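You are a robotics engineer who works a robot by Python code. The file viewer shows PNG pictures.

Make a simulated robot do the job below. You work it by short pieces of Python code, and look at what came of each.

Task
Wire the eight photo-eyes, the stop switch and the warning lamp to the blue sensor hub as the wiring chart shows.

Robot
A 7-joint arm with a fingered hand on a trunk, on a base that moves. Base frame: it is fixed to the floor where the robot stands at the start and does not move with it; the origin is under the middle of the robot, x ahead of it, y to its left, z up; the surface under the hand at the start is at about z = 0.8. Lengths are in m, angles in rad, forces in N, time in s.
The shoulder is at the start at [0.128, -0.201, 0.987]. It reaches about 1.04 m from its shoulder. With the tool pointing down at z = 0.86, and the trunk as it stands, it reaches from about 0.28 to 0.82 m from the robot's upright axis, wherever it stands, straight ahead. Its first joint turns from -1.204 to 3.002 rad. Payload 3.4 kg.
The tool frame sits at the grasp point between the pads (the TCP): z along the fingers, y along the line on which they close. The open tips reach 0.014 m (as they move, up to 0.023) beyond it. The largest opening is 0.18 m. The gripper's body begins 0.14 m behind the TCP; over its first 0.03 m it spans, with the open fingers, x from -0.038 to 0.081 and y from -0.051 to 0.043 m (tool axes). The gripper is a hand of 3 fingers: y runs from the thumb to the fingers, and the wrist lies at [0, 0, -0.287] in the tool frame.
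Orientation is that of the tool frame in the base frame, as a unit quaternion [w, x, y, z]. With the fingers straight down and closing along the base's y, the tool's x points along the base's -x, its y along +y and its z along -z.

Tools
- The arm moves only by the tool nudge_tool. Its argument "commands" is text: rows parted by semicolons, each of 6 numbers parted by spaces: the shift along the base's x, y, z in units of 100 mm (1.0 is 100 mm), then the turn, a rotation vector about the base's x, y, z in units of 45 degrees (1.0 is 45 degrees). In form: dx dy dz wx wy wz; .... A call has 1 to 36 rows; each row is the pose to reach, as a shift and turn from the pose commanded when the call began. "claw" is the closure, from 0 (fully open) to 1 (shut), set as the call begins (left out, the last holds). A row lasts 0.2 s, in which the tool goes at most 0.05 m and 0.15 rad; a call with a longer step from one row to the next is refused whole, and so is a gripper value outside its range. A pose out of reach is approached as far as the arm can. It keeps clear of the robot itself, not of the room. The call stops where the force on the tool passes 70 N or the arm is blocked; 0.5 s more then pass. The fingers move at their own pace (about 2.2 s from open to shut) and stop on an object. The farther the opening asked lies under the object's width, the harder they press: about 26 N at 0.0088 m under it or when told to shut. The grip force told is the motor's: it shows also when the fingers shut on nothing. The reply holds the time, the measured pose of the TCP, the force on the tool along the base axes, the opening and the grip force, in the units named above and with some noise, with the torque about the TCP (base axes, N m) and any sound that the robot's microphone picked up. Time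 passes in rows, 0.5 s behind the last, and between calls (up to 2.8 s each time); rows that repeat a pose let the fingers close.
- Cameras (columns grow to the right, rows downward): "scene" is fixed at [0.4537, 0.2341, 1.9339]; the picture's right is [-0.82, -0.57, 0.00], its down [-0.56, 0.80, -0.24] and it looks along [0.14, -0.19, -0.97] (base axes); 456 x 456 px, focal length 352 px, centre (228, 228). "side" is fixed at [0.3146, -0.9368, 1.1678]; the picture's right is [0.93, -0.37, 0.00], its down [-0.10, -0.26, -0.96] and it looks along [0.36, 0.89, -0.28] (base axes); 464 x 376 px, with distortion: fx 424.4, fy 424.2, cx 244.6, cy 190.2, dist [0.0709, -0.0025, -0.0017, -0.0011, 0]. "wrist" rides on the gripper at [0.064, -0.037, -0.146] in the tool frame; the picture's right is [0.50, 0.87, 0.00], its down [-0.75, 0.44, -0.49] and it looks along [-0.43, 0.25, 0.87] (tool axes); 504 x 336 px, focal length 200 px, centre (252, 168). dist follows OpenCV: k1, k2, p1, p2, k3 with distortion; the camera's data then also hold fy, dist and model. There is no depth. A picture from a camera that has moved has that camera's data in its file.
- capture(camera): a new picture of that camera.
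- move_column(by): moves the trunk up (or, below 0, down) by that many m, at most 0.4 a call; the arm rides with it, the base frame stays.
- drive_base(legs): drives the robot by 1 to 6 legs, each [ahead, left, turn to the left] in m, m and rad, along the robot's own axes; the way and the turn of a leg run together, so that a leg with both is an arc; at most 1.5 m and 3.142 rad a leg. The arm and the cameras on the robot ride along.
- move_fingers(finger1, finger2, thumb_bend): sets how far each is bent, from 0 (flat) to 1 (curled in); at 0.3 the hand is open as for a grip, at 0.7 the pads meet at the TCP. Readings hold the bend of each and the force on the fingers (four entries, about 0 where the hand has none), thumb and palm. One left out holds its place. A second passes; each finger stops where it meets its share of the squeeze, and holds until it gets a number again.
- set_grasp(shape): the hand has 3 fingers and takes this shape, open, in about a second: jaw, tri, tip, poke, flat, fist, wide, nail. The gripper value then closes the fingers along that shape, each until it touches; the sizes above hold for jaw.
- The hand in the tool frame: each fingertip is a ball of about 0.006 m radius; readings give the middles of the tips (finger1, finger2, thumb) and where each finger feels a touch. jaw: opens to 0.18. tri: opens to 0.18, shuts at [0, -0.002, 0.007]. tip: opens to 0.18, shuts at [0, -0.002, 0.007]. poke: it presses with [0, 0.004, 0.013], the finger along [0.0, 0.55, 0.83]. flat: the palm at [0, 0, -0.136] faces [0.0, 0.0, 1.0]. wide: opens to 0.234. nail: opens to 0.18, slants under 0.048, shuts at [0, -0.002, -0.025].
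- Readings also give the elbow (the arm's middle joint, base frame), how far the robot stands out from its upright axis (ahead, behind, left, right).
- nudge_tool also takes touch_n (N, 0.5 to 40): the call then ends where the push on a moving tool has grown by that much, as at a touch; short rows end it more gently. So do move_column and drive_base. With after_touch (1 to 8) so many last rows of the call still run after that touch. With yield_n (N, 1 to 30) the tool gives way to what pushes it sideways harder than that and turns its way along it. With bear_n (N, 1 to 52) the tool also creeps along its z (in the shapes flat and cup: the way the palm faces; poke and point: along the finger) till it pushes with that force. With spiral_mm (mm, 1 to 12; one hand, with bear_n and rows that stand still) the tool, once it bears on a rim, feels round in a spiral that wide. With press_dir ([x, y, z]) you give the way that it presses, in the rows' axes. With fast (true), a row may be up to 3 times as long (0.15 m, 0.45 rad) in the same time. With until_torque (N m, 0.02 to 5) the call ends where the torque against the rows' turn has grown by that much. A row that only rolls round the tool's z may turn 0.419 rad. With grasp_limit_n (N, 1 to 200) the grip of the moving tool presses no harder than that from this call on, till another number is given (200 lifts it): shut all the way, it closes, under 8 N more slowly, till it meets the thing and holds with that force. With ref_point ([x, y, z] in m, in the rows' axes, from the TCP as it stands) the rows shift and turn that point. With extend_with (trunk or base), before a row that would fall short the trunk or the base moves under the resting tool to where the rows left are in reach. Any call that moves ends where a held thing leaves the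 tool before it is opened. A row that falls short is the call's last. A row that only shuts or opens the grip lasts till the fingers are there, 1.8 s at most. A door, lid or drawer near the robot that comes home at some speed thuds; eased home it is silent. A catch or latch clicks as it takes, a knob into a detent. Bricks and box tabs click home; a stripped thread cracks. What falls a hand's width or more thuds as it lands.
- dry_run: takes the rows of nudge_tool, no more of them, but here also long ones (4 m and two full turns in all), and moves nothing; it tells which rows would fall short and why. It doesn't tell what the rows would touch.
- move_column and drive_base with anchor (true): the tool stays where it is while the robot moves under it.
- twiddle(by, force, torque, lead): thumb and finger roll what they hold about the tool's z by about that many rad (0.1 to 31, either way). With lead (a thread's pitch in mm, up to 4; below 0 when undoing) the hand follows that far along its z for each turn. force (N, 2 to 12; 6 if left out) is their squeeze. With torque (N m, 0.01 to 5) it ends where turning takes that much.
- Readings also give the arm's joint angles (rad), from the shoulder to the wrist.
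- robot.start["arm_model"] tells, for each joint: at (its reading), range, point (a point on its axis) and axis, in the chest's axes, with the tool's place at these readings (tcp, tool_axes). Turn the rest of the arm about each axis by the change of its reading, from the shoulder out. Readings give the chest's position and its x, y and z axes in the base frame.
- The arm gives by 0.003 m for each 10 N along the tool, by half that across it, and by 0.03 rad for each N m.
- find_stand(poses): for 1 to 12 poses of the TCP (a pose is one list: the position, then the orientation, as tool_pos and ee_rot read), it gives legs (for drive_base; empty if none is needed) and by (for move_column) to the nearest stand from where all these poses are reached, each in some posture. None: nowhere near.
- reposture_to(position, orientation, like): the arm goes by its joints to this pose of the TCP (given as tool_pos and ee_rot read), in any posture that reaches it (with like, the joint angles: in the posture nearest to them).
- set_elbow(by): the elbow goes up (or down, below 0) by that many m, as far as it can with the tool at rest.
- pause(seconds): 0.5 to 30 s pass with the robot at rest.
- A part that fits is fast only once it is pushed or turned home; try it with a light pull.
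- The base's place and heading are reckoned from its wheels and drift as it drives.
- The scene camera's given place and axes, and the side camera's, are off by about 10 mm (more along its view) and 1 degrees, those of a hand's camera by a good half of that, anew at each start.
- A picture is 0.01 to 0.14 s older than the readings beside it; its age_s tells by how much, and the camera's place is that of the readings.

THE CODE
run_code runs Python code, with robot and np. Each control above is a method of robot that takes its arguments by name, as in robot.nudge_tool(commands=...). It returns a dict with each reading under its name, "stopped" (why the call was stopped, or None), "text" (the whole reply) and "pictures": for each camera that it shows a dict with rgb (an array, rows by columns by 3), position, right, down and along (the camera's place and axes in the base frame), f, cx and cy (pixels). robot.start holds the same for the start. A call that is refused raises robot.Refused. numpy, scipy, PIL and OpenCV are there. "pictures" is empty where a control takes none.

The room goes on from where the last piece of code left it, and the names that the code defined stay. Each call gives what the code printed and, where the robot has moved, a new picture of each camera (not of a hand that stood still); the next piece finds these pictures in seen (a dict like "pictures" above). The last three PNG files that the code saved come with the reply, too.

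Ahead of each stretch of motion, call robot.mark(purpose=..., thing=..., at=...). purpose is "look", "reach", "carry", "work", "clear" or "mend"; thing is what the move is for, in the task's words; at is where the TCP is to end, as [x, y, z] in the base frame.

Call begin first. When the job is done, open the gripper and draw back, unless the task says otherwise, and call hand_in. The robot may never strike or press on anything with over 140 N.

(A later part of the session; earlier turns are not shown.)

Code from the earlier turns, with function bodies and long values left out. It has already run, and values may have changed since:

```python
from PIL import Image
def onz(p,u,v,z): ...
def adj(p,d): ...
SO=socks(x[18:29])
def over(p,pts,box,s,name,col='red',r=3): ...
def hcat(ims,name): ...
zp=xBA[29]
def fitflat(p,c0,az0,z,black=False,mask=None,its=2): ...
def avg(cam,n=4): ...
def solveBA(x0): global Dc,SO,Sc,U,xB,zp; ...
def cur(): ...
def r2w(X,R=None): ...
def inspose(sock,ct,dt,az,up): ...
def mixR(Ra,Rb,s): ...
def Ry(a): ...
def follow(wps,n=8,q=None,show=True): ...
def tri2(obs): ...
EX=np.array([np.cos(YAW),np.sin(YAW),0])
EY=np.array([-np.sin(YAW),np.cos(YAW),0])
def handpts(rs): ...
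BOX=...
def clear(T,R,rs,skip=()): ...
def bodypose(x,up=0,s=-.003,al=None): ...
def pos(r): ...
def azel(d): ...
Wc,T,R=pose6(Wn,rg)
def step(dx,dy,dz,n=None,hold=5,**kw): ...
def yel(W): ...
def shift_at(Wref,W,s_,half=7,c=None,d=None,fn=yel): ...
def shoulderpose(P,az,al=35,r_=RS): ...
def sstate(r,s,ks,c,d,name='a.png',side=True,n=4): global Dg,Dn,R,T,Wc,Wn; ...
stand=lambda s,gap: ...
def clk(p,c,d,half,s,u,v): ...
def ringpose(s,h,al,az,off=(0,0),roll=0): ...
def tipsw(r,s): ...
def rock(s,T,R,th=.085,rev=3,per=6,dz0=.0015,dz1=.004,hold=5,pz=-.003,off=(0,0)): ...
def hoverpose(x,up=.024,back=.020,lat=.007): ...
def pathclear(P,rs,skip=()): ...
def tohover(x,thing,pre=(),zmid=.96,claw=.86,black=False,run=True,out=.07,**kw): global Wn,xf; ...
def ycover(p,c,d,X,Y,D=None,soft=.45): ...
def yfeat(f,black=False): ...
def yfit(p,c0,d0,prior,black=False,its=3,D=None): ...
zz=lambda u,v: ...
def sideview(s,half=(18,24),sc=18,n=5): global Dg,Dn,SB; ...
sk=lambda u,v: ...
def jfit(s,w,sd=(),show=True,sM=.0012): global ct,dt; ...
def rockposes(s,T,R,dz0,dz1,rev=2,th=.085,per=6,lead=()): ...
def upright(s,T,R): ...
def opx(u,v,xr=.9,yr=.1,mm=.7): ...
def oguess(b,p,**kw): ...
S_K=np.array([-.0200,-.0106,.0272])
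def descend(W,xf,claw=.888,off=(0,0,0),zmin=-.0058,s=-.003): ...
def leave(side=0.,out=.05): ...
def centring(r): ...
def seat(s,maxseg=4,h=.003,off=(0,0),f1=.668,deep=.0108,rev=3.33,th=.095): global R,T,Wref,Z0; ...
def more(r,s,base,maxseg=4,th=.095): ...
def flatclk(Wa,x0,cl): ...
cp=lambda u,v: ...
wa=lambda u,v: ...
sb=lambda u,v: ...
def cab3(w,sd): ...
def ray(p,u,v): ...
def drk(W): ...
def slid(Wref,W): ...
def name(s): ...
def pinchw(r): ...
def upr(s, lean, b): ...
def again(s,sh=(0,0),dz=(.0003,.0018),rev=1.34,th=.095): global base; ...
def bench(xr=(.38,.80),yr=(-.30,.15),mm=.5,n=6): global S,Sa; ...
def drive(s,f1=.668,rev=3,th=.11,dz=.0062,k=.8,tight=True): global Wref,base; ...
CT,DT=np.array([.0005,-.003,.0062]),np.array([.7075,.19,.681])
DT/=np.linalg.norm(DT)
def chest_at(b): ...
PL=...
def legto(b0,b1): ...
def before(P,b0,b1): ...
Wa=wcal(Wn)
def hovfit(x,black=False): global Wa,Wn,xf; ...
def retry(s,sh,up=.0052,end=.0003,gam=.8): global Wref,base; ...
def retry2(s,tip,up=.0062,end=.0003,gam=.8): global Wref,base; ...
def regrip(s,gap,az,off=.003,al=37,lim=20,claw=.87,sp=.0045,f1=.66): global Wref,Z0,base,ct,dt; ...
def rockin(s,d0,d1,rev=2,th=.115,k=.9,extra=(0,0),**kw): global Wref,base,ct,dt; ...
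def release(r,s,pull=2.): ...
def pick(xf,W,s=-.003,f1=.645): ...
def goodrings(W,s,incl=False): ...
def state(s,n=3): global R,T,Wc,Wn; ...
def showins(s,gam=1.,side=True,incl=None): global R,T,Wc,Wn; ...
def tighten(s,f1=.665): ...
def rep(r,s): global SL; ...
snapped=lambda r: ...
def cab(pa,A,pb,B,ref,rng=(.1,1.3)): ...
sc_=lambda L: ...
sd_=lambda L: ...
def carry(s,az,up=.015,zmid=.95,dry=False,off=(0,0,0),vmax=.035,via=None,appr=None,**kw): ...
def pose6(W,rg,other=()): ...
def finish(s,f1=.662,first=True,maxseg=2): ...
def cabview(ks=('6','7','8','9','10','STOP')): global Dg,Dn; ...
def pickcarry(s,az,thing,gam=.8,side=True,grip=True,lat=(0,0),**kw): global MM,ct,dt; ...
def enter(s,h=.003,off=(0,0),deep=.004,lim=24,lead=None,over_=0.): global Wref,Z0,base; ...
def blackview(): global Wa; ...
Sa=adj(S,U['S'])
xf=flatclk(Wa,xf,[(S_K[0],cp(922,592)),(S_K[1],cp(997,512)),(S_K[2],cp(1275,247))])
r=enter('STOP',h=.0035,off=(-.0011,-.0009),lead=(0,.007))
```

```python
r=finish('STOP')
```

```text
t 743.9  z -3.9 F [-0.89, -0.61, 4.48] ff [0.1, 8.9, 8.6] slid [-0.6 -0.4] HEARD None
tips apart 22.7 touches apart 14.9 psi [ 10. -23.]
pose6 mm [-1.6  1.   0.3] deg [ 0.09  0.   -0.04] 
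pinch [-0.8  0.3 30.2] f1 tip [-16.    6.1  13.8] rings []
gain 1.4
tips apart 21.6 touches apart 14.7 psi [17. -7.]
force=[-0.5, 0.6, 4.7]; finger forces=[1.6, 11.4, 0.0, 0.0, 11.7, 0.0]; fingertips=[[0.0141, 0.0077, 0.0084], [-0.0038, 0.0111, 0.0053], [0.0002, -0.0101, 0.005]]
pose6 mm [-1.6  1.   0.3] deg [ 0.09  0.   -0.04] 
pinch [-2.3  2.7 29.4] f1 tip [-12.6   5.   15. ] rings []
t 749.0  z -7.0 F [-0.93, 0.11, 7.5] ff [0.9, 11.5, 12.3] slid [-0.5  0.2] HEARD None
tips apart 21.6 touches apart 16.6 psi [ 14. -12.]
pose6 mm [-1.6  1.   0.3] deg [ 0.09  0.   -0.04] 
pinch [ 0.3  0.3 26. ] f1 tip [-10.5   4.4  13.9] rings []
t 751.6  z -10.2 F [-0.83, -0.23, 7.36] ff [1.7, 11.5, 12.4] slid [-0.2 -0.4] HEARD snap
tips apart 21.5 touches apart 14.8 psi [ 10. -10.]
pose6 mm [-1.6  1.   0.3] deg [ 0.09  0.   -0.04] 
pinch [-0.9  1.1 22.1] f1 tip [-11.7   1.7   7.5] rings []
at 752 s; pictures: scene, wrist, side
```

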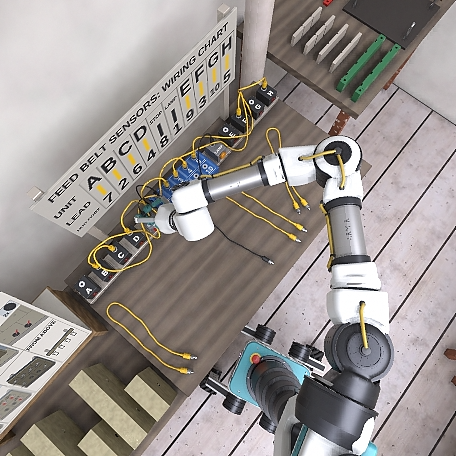

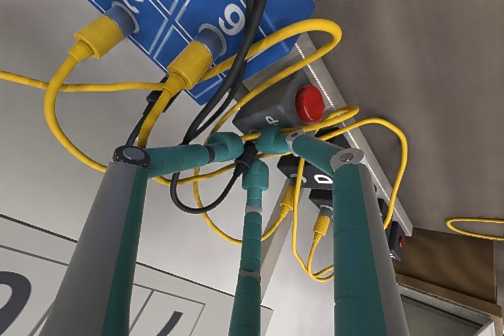

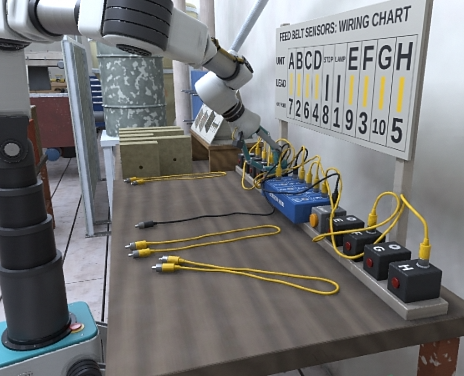

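```python
r=release(r,'STOP'); bench((.38,.95),(-.25,.35),.7); Image.open('a.png').save('c.png')
x,e=fitflat(Sa,PL[10][:2],-.05,zp,black=True,its=3); print(x,e)
```

```text
pull: F [0.32, 0.99, -3.96] rose 2.0 HEARD None None [1.0, 11.1, 0.0, 0.0, 11.3, 0.0]
[0.4429 0.0175 0.0761] 1.5267017391272257
at 753 s; pictures: scene, wrist, side, a.png, c.png
```

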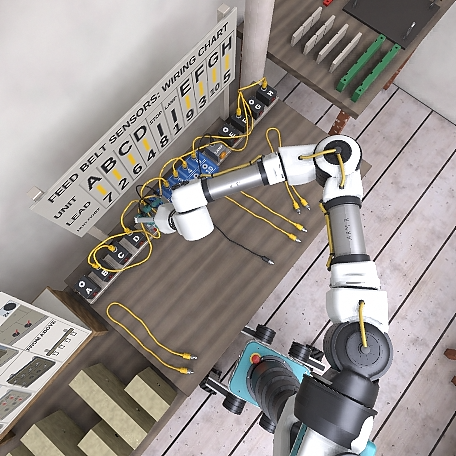

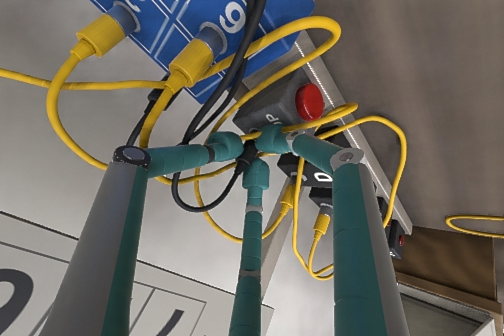

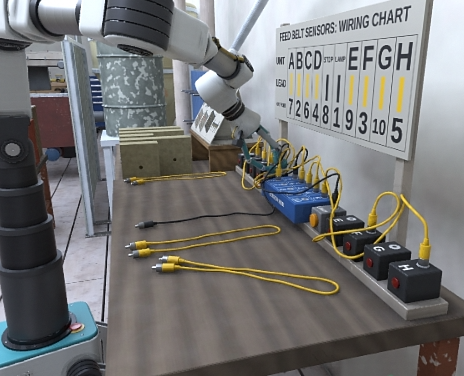

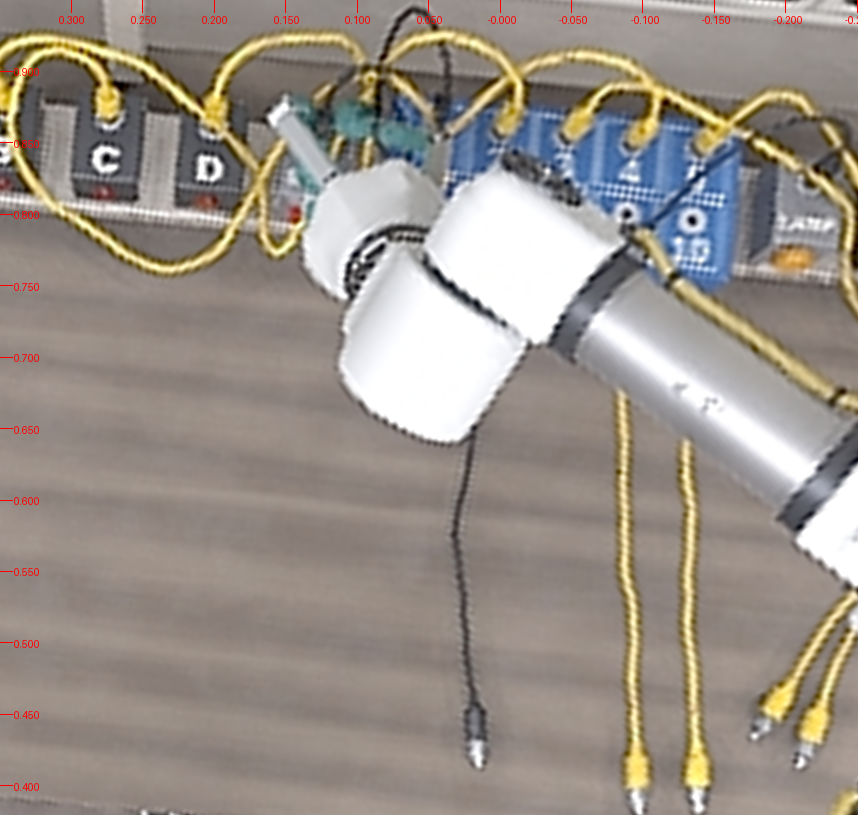

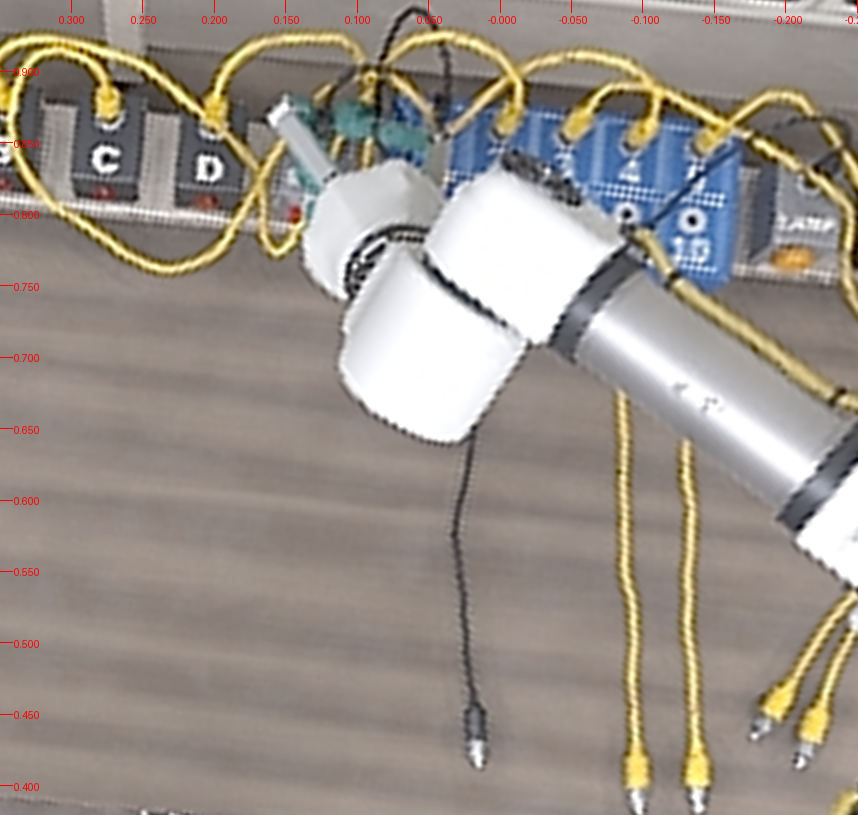

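```python
W_,_=avg('wrist',4); Image.fromarray((255*(W_['rgb']/255.)**.7).astype(np.uint8)).crop((160,60,400,240)).resize((1200,900),Image.BICUBIC).save('a.png')
```

```text
at 753 s; pictures: a.png
```

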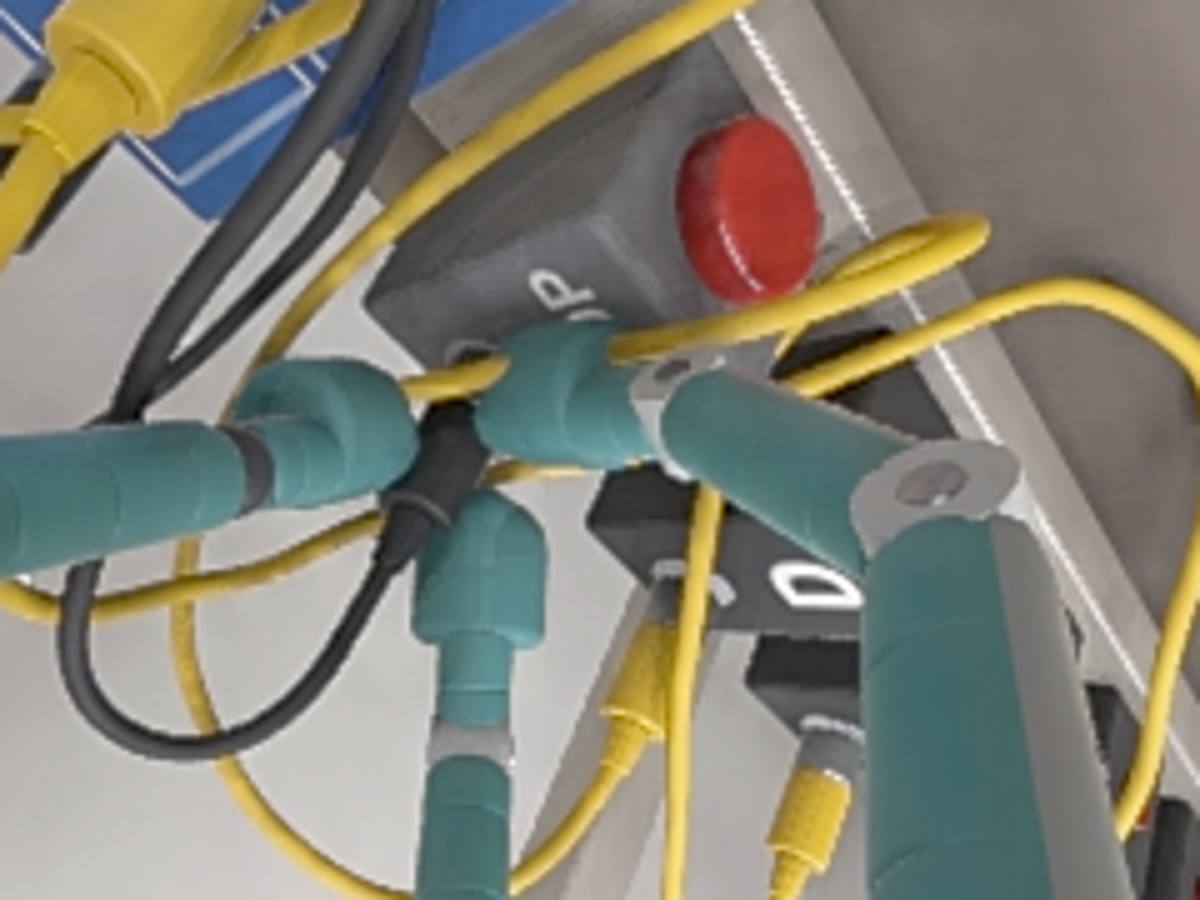

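```python
r=tohover(tuple(x),'black lead, plug for hub port 8',pre=leave(),out=.08,zmid=.965,vmax=.04,wmax=.135,claw=.86,black=True); print(r['fingertips'])
blackview(); S,_=avg('scene',6); Sa=adj(S,U['S']); cabview(('7','8','9','10','A'))
```

```text
21 every row is in reach
clear ('plug6', (22, 54))
rows 21 miss mm [-1.5 -1.3  1.7] deg [0.1 0.1 0.1]
t=757.3; stopped=None; force=[-0.1, -0.6, -0.5]; joint angles=[1.398, 1.183, -1.937, 1.559, -1.292, 1.778, 1.47]
plug [0.444  0.0168 0.027 ] moved mm [ 1.1 -0.7] deg -2.8 e [np.float64(1.97), np.float64(1.98), np.float64(1.98)]
[[0.0167, 0.0103, 0.007], [-0.0159, 0.0109, 0.0066], [0.0001, -0.018, 0.0068]]
at 757 s; pictures: scene, wrist, side, a.png, b.png
```

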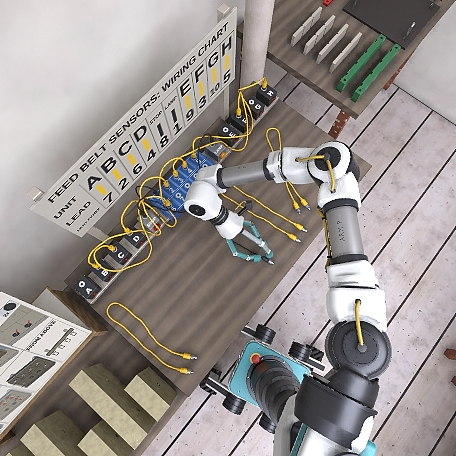

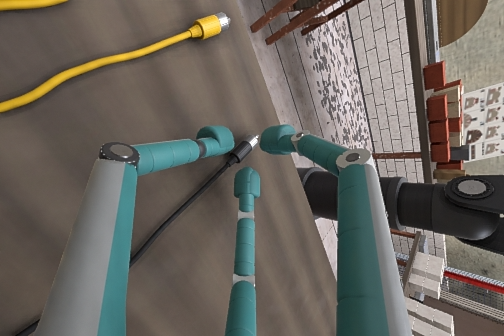

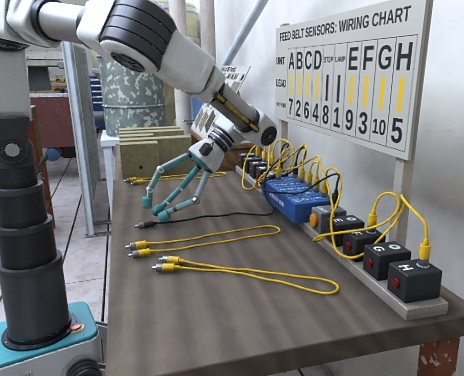

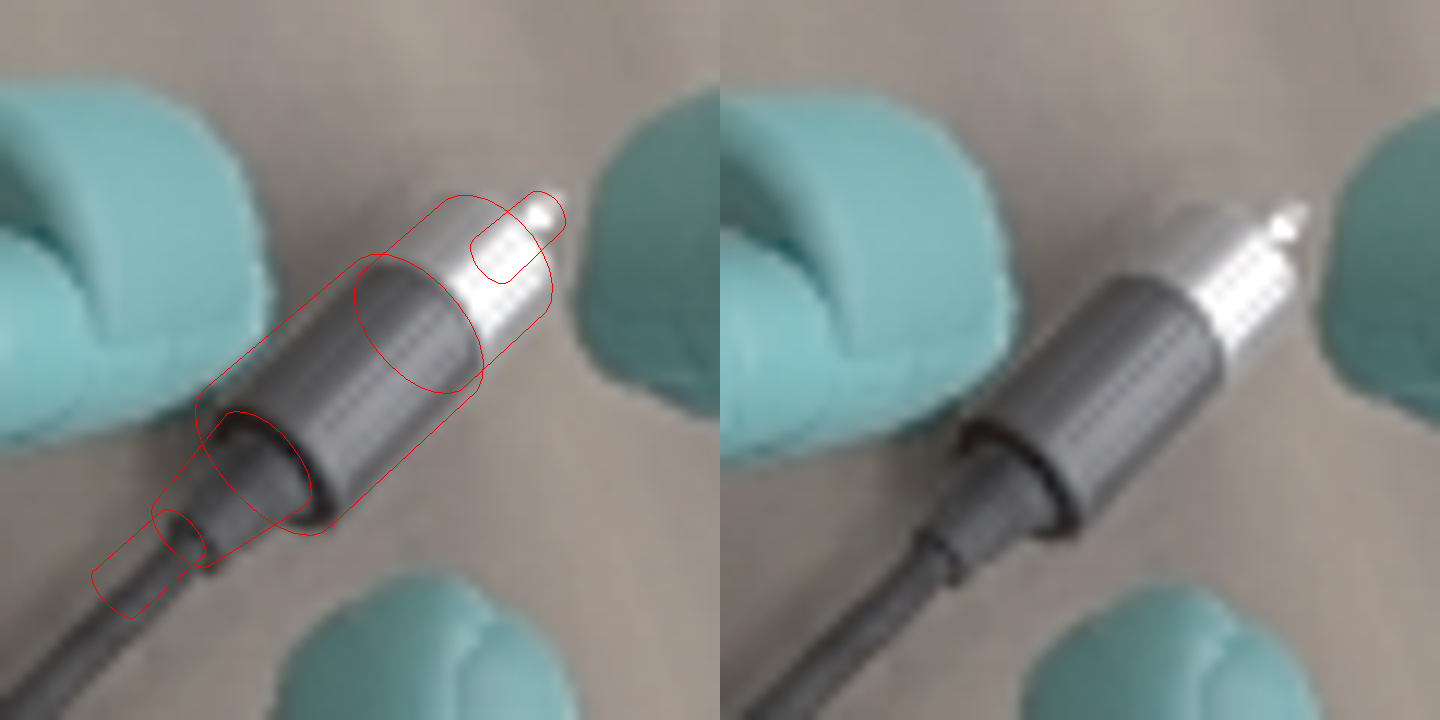

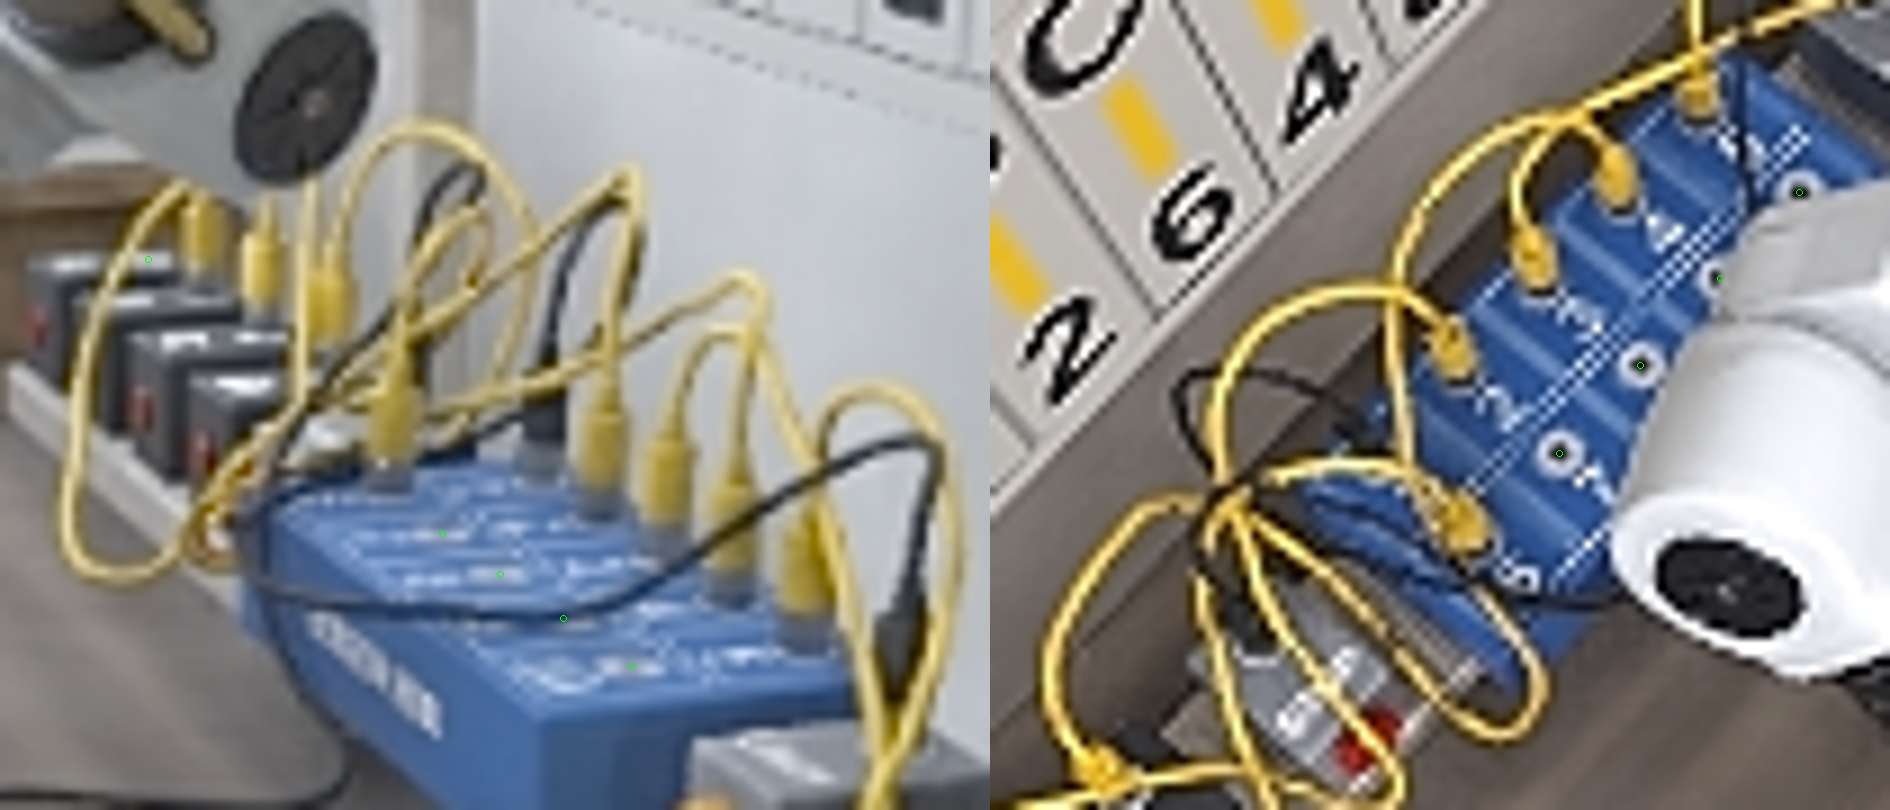

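```python
xf=flatclk(Wa,xf,[(S_K[0],cp(937,560)),(S_K[1],cp(1015,483)),(S_K[2],cp(1290,222))])
r=pickcarry('8',-.15,'black lead to hub port 8',gam=.6,zmid=.945)
```

```text
[0.4432 0.0174 0.0716] [ 0.69 -0.56  0.19 -0.01 -1.16  0.64]
end - plan mm [0.5 0.3 0.1] rows 12  [0.1, -0.8, 0.2] [0.0, 0.1, 0.0, 0.0, 0.1, 0.0]
down more [0.0, 0.0, 0.1, 0.0, 2.4, 0.0] [-0.2, -0.6, 3.1]
tips apart 22.5 touches apart 16.4 psi [ 27. -12.]
[0.0, 8.1, 0.0, 0.0, 8.3, 0.0] [[-0.005, 0.0079, 0.0042], [0.0, -0.0139, 0.0062]] [-0.5, -0.7, -0.1]
clear ('bench', (22, 44))
19 every row is in reach
rows 19 miss mm [-0.8 -1.2 -0.8] deg [ 0.6 -0.2 -0.2]
t=766.5; stopped=None; force=[-0.3, 0.0, 0.3]; finger forces=[0.1, 8.2, 0.1, 0.1, 8.3, 0.1]; fingertips=[[0.0167, 0.0104, 0.0066], [-0.0037, 0.0079, 0.0034], [0.0, -0.0139, 0.0062]]
tips apart 22.3 touches apart 15.5 psi [ 40. -12.]
pose6 mm [-1.4  1.2 -0.1] deg [ 0.07  0.   -0.02] rms 0.14
rings ['8', '9', '10']
at 766 s; pictures: scene, wrist, side, a.png
```

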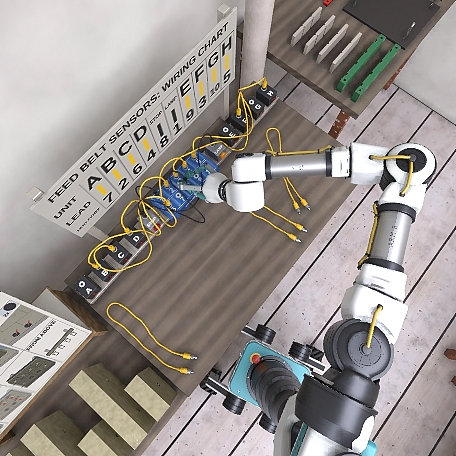

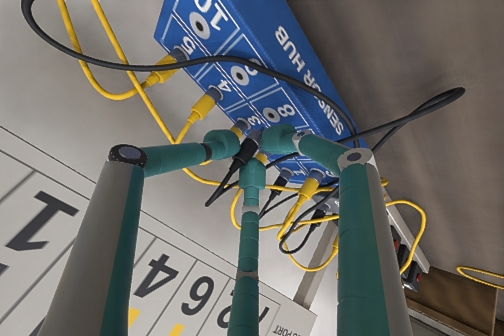

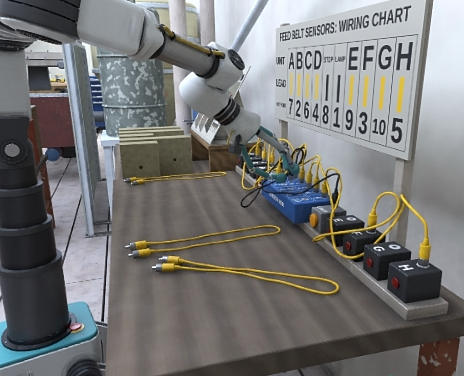

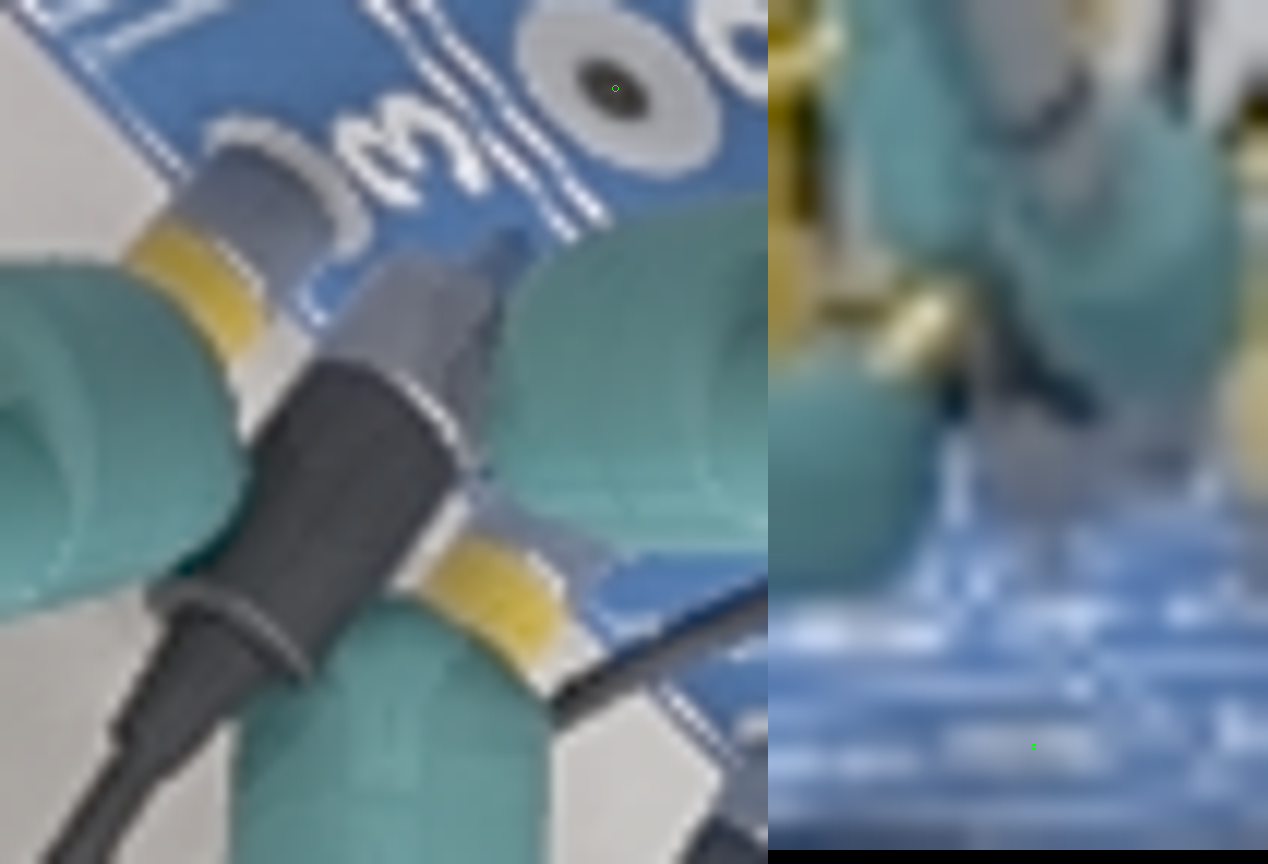

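```python
jfit('8',[(143,755),(229,637),(501,256),(389,414)],[(.0215,(1052,512)),(.0272,(1050,570))],show=True); centring(r)
```

```text
res [ 1.2 -1.5 -1.3  1.6 -0.   0.1 -0.3  0.1 -0.5  0.6 -0.5  0.5 -0.1  0.   0.1] sd tilt 1.4
ct [ 0.0006 -0.0028  0.0083] dt [0.7225 0.184  0.6665] alpha 48 pinch at s -4.2 tip [ 1.   0.7 14.6] top leans [ 0.8 -0. ]
axis beyond the tips line mm 1.0 finger1 gap mm 3.9
at 766 s; pictures: a.png
```

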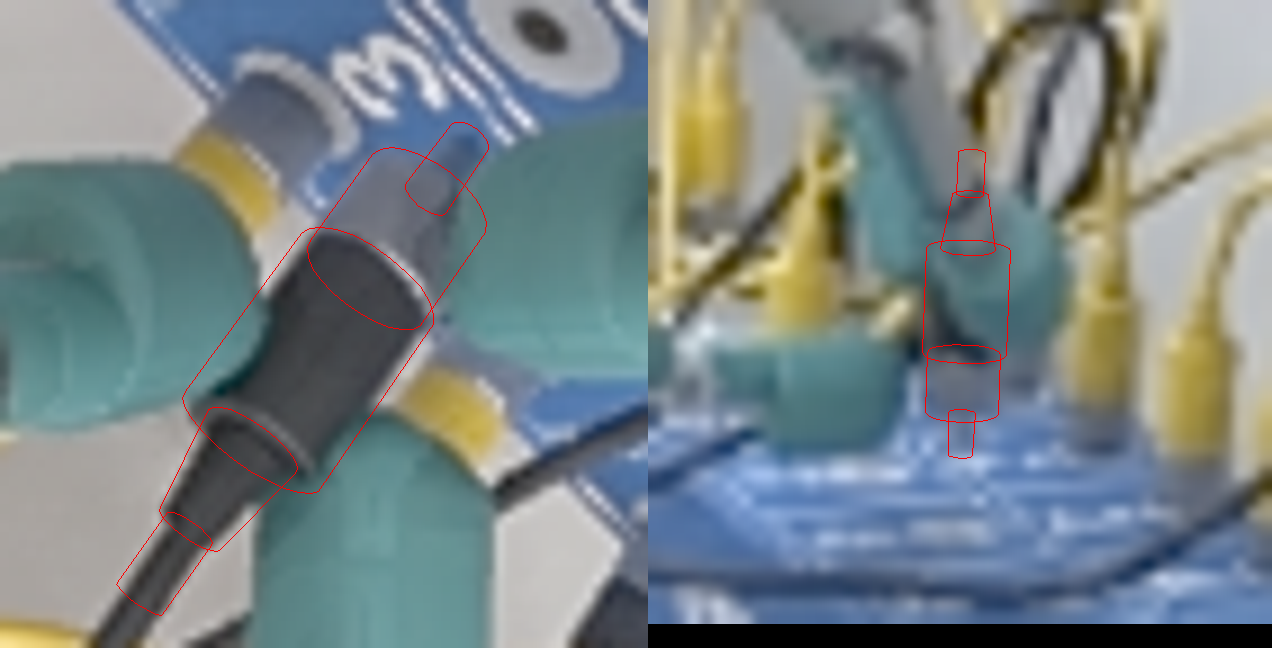

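```python
r=enter('8',off=(-.0011,-.0003)); showins('8',.6); tipsw(r,'8')
```

```text
t 768.6  z -2.8 F [-0.13, -0.47, 2.87] ff [0.0, 8.0, 8.5] slid [-0.6 -0.3] HEARD None
tips apart 22.3 touches apart 14.5 psi [25.  1.]
pose6 mm [-0.7  0.3  0.7] deg [ 0.06 -0.   -0.02] rms 0.19
rings ['9', '10']
 tips [array([-15.3,   8.4,  15. ]), array([-4.2, 11.4, 32.3]), array([ -1.2, -10.7,  31.6])]
 touch [None, array([-3.3,  8. , 33.2]), array([-0.3, -6.1, 31.7])]
at 769 s; pictures: scene, wrist, side, a.png
```

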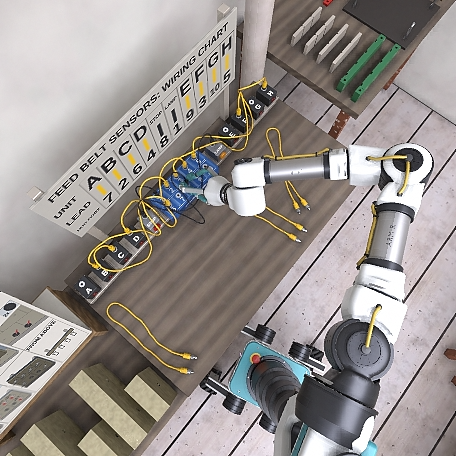

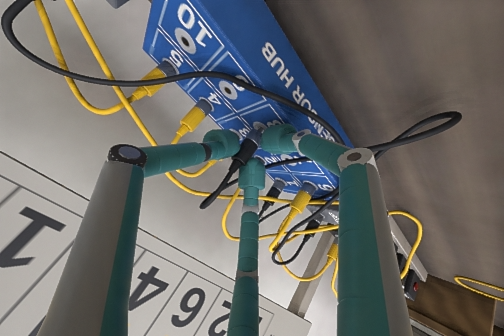

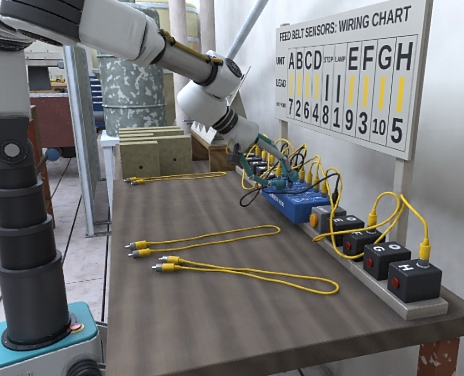

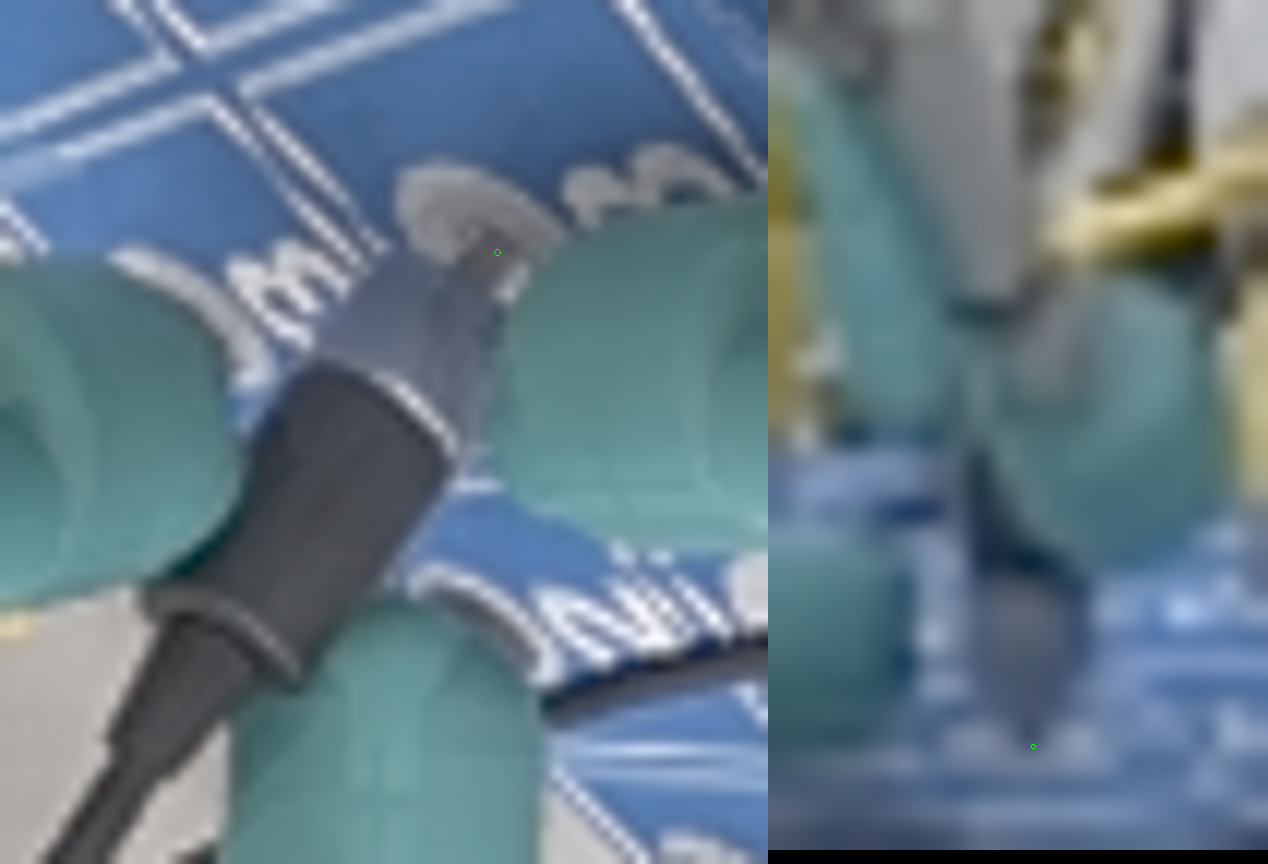

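```python
r=finish('8')
if r and snapped(r): r=release(r,'8'); bench((.38,.95),(-.15,.52),.7)
```

```text
t 770.9  z -4.4 F [-0.48, -0.95, 3.71] ff [0.0, 8.0, 8.7] slid [-0.4 -0.6] HEARD None
tips apart 23.7 touches apart 14.6 psi [22.  3.]
pose6 mm [-0.7  1.4  0.6] deg [ 0.07 -0.   -0.02] rms 0.16
pinch [-0.1 -0.2 30.4] f1 tip [-14.4   7.9  13.4] rings ['9', '10']
gain 1.6
tips apart 21.7 touches apart 14.2 psi [ 59. -27.]
force=[-0.7, 0.0, 3.3]; finger forces=[1.6, 10.5, 0.0, 0.0, 11.7, 0.0]; fingertips=[[0.0131, 0.008, 0.0068], [-0.0005, 0.0105, 0.0019], [-0.0004, -0.0108, 0.0061]]
pose6 mm [-1.   1.2  0.5] deg [ 0.06 -0.   -0.02] rms 0.22
pinch [-1.3  2.5 29. ] f1 tip [-11.6   7.4  16.8] rings ['9', '10']
t 776.9  z -9.3 F [-1.18, -0.17, 7.78] ff [1.7, 10.8, 12.1] slid [-1.6 -0.6] HEARD snap
tips apart 21.2 touches apart 12.9 psi [39. -8.]
pose6 mm [-1.4  1.3  0.3] deg [ 0.08 -0.   -0.04] rms 0.04
pinch [ 0.4  0.2 24.1] f1 tip [-11.4   6.8  12.3] rings ['9', '10']
pull: F [-0.47, 1.37, -6.22] rose 2.5 HEARD None None [2.1, 10.6, 0.0, 0.0, 10.0, 0.0]
at 778 s; pictures: scene, wrist, side, a.png
```

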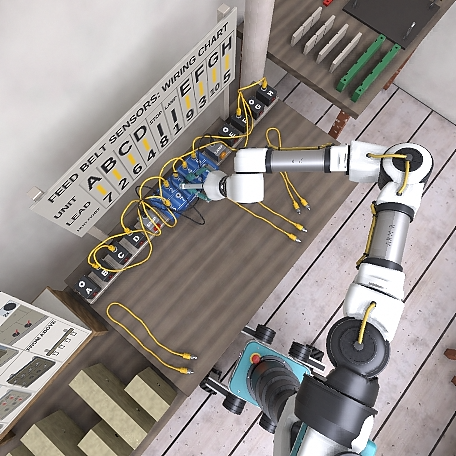

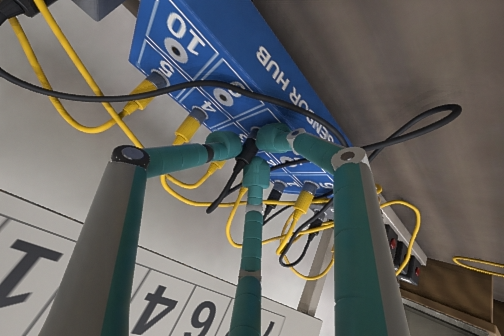

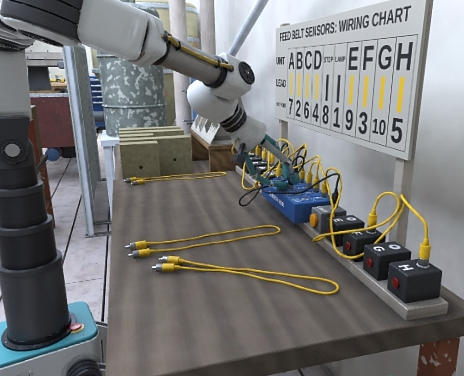

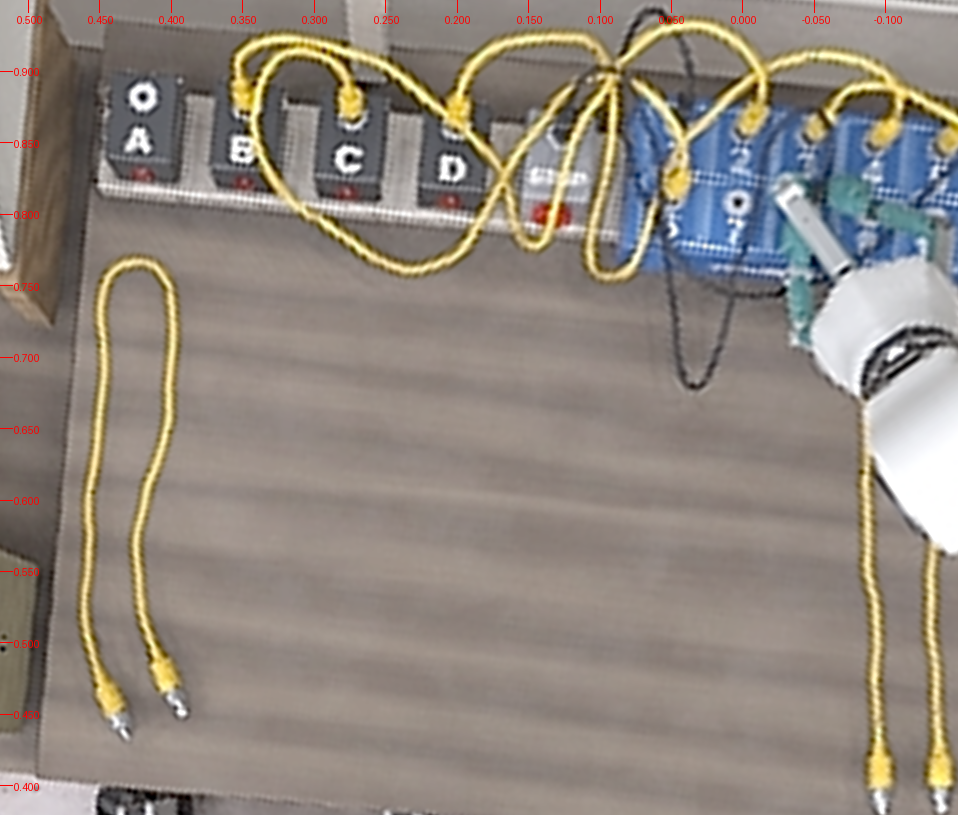

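```python
print({k:(np.round(c,3),np.round(h,3)) for k,(c,h) in BOX.items() if k in('bench','chart','A','hub') or k not in SO})
Dn,_=avg('side',8); Dg=adj(Dn,U['D'])
hcat([over(Dg,[],(105,105,265,205),6,None,'lime',3),over(Sa,[],(30,270,210,456),5,None,'lime',3)],'a.png')
```

```text
{'chart': (array([ 0.868, -0.05 ,  1.13 ]), array([0.007, 0.335, 0.135])), 'hub': (array([ 0.81 , -0.03 ,  0.834]), array([0.05 , 0.115, 0.034])), 'bench': (array([0.64 , 0.   , 0.785]), array([0.256, 0.49 , 0.016])), 'A': (array([0.848, 0.412, 0.834]), array([0.027, 0.024, 0.034]))}
at 778 s; pictures: a.png
```

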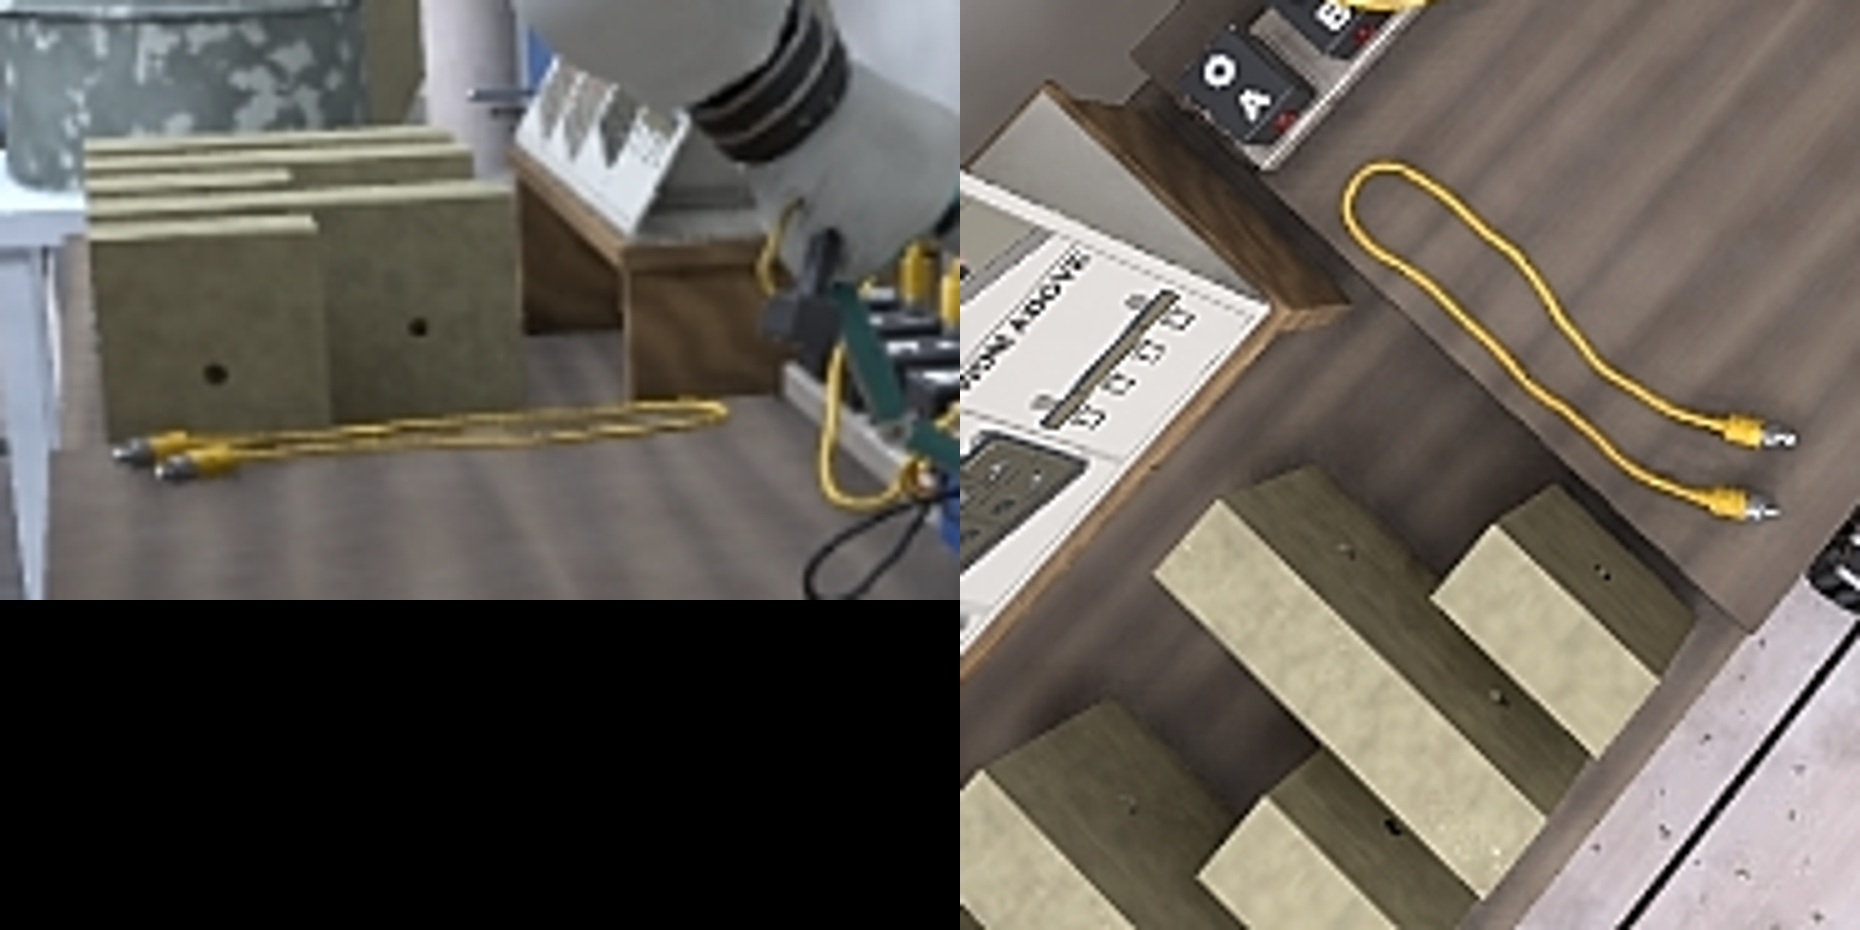

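```python
s1=lambda u,v:(105+u/6,105+v/6); s2=lambda u,v:(30+(u-960)/5,270+v/5)
for nm,a,b in[('blk1 front',(90,240),(1660,681)),('blk1 back',(316,230),(1494,522)),('blk2 back',(515,191),(1220,500)),('wood',(622,247),(1282,314))]:
    X,e=tri2([(Dg,np.array(s1(*a))),(Sa,np.array(s2(*b)))]); print(nm,np.round(X,3),e)
print('blk1 foot',onz(Sa,*s2(1695,615),.76) if False else '')
```

```text
blk1 front [0.438 0.518 0.91 ] [array([-0.3,  0. ]), array([-0.2, -0.2])]
blk1 back [0.56  0.507 0.909] [array([ 0.2, -0. ]), array([0.2, 0.2])]
blk2 back [0.692 0.582 0.912] [array([-0.1,  0. ]), array([-0.1, -0.1])]
wood [0.732 0.493 0.89 ] [array([ 0., -0.]), array([0., 0.])]
blk1 foot 
at 778 s; pictures: none, as the robot has not moved
```

```python
BOX['blk1']=(np.array([.499,.5125,.835])+EY*.028,np.array([.062,.028,.076]))
BOX['blk2']=(np.array([.567,.594,.835])+EY*.028,np.array([.126,.028,.078]))
BOX['wood']=(np.array([.732,.493,.82])+EY*.2+EX*.1,np.array([.1,.2,.071]))
BOX['board']=(np.array([.745,.497,.89])+EY*.2+EX*.12,np.array([.07,.2,.2]))
x19,e=fitflat(Sa,(.460,.4425),.36,zp,its=3); x18,e=fitflat(Sa,(.4796,.405),.36,zp,its=3); print(x18,x19)
sk_=['bench']
for nm,x in(('18',x18),('19',x19)):
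    for da in(0,-.15,-.3):
        xx=x+[0,0,da]; print(nm,da,'pick',clear(*bodypose(xx),[.02]*3,skip=sk_)[:2],'hover',clear(*hoverpose(xx),[.02]*3,skip=sk_)[:1])
for az in(-.1,.1,.3): print('A',az,clear(*inspose(SO['A'],CT,DT,az,-.008),[.016,.012,.012],skip=['A'])[:3])
P=handpts([.02]*3); Tt,Rr=bodypose(x19); print(np.round((Tt+P[[6,13,28,35,50,57,66,73,74],:3]@Rr.T),3))
```

```text
[0.4795 0.4048 0.3672] [0.4604 0.4424 0.3542]
18 0 pick [('blk1', (16, 66)), ('board', (53, 73))] hover [('blk1', (18, 37))]
18 -0.15 pick [('blk1', (29, 36)), ('board', (50, 73))] hover [('blk1', (30, 36))]
18 -0.3 pick [('blk1', (38, 36)), ('board', (63, 73))] hover [('blk1', (43, 36))]
19 0 pick [('blk1', (-22, 66)), ('blk2', (51, 68))] hover [('blk1', (-18, 38))]
19 -0.15 pick [('blk1', (-6, 36)), ('board', (61, 73))] hover [('blk1', (-5, 36))]
19 -0.3 pick [('blk1', (3, 36)), ('board', (63, 73))] hover [('blk1', (7, 36))]
A -0.1 [('plugB', (27, 53)), ('board', (28, 36)), ('B', (37, 45))]
A 0.1 [('plugB', (20, 53)), ('board', (36, 36)), ('B', (38, 46))]
A 0.3 [('plugB', (16, 54)), ('B', (30, 6)), ('board', (45, 36))]
[[0.46  0.442 0.866]
 [0.474 0.448 0.906]
 [0.484 0.486 0.824]
 [0.511 0.514 0.842]
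 [0.507 0.425 0.824]
 [0.545 0.421 0.842]
 [0.575 0.485 0.926]
 [0.672 0.521 1.02 ]
 [0.574 0.416 0.953]]
at 778 s; pictures: none, as the robot has not moved
```

```python
FN=yel
r=tohover(tuple(x18),'yellow lead, plug for hub port 7',pre=leave(),out=.08,zmid=.965,vmax=.04,wmax=.135,claw=.865,run=False)
T,R=r2w(*cur()); Th,Rh=hoverpose(x18); b=-R[:,2]*[1,1,0]; b/=np.linalg.norm(b)
wps=leave()+[(np.r_[(T+b*.08)[:2],.965],R),(np.r_[(T+b*.08+(Th-T-b*.08)*.6)[:2],.94],mixR(R,Rh,.7)),(Th+[0,0,.03],Rh),(Th,Rh)]
print(pathclear(wps[2:],[.02]*3,skip=['bench'])); follow(wps)
```

```text
24 every row is in reach
clear ('hub', (7, 0))
every row is in reach
fingertips at the last pose, as now bent (base frame): [[0.486, 0.394, 0.853], [0.494, 0.41, 0.847], [0.504, 0.394, 0.838]]
('blk1', (18, 37))
[ 0.78  -0.03   0.908] [ 1.13  1.57 -1.41  1.87 -2.11  0.58  2.06] e 0.000 worst 0.65 elbow [ 0.29 -0.23  1.25]
[ 0.758 -0.032  0.931] [ 1.06  1.65 -1.31  1.94 -2.08  0.6   2.05] e 0.000 worst 0.57 elbow [ 0.27 -0.23  1.26]
[ 0.703 -0.039  0.965] [ 1.07  1.82 -1.3   2.1  -2.02  0.59  2.04] e 0.000 worst 0.42 elbow [ 0.21 -0.24  1.29]
[0.583 0.228 0.94 ] [ 1.62  0.84 -1.77  1.71 -1.33  1.64  1.89] e 0.000 worst 0.35 elbow [ 0.52 -0.07  1.26]
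[0.504 0.407 0.873] [ 1.5   0.17 -2.06  1.17 -0.91  1.71  1.72] e 0.000 worst 0.29 elbow [0.59 0.17 1.2 ]
[0.504 0.407 0.843] [ 1.44  0.16 -2.05  1.12 -0.95  1.7   1.7 ] e 0.000 worst 0.30 elbow [0.58 0.17 1.18]
at 778 s; pictures: scene, wrist, side
```

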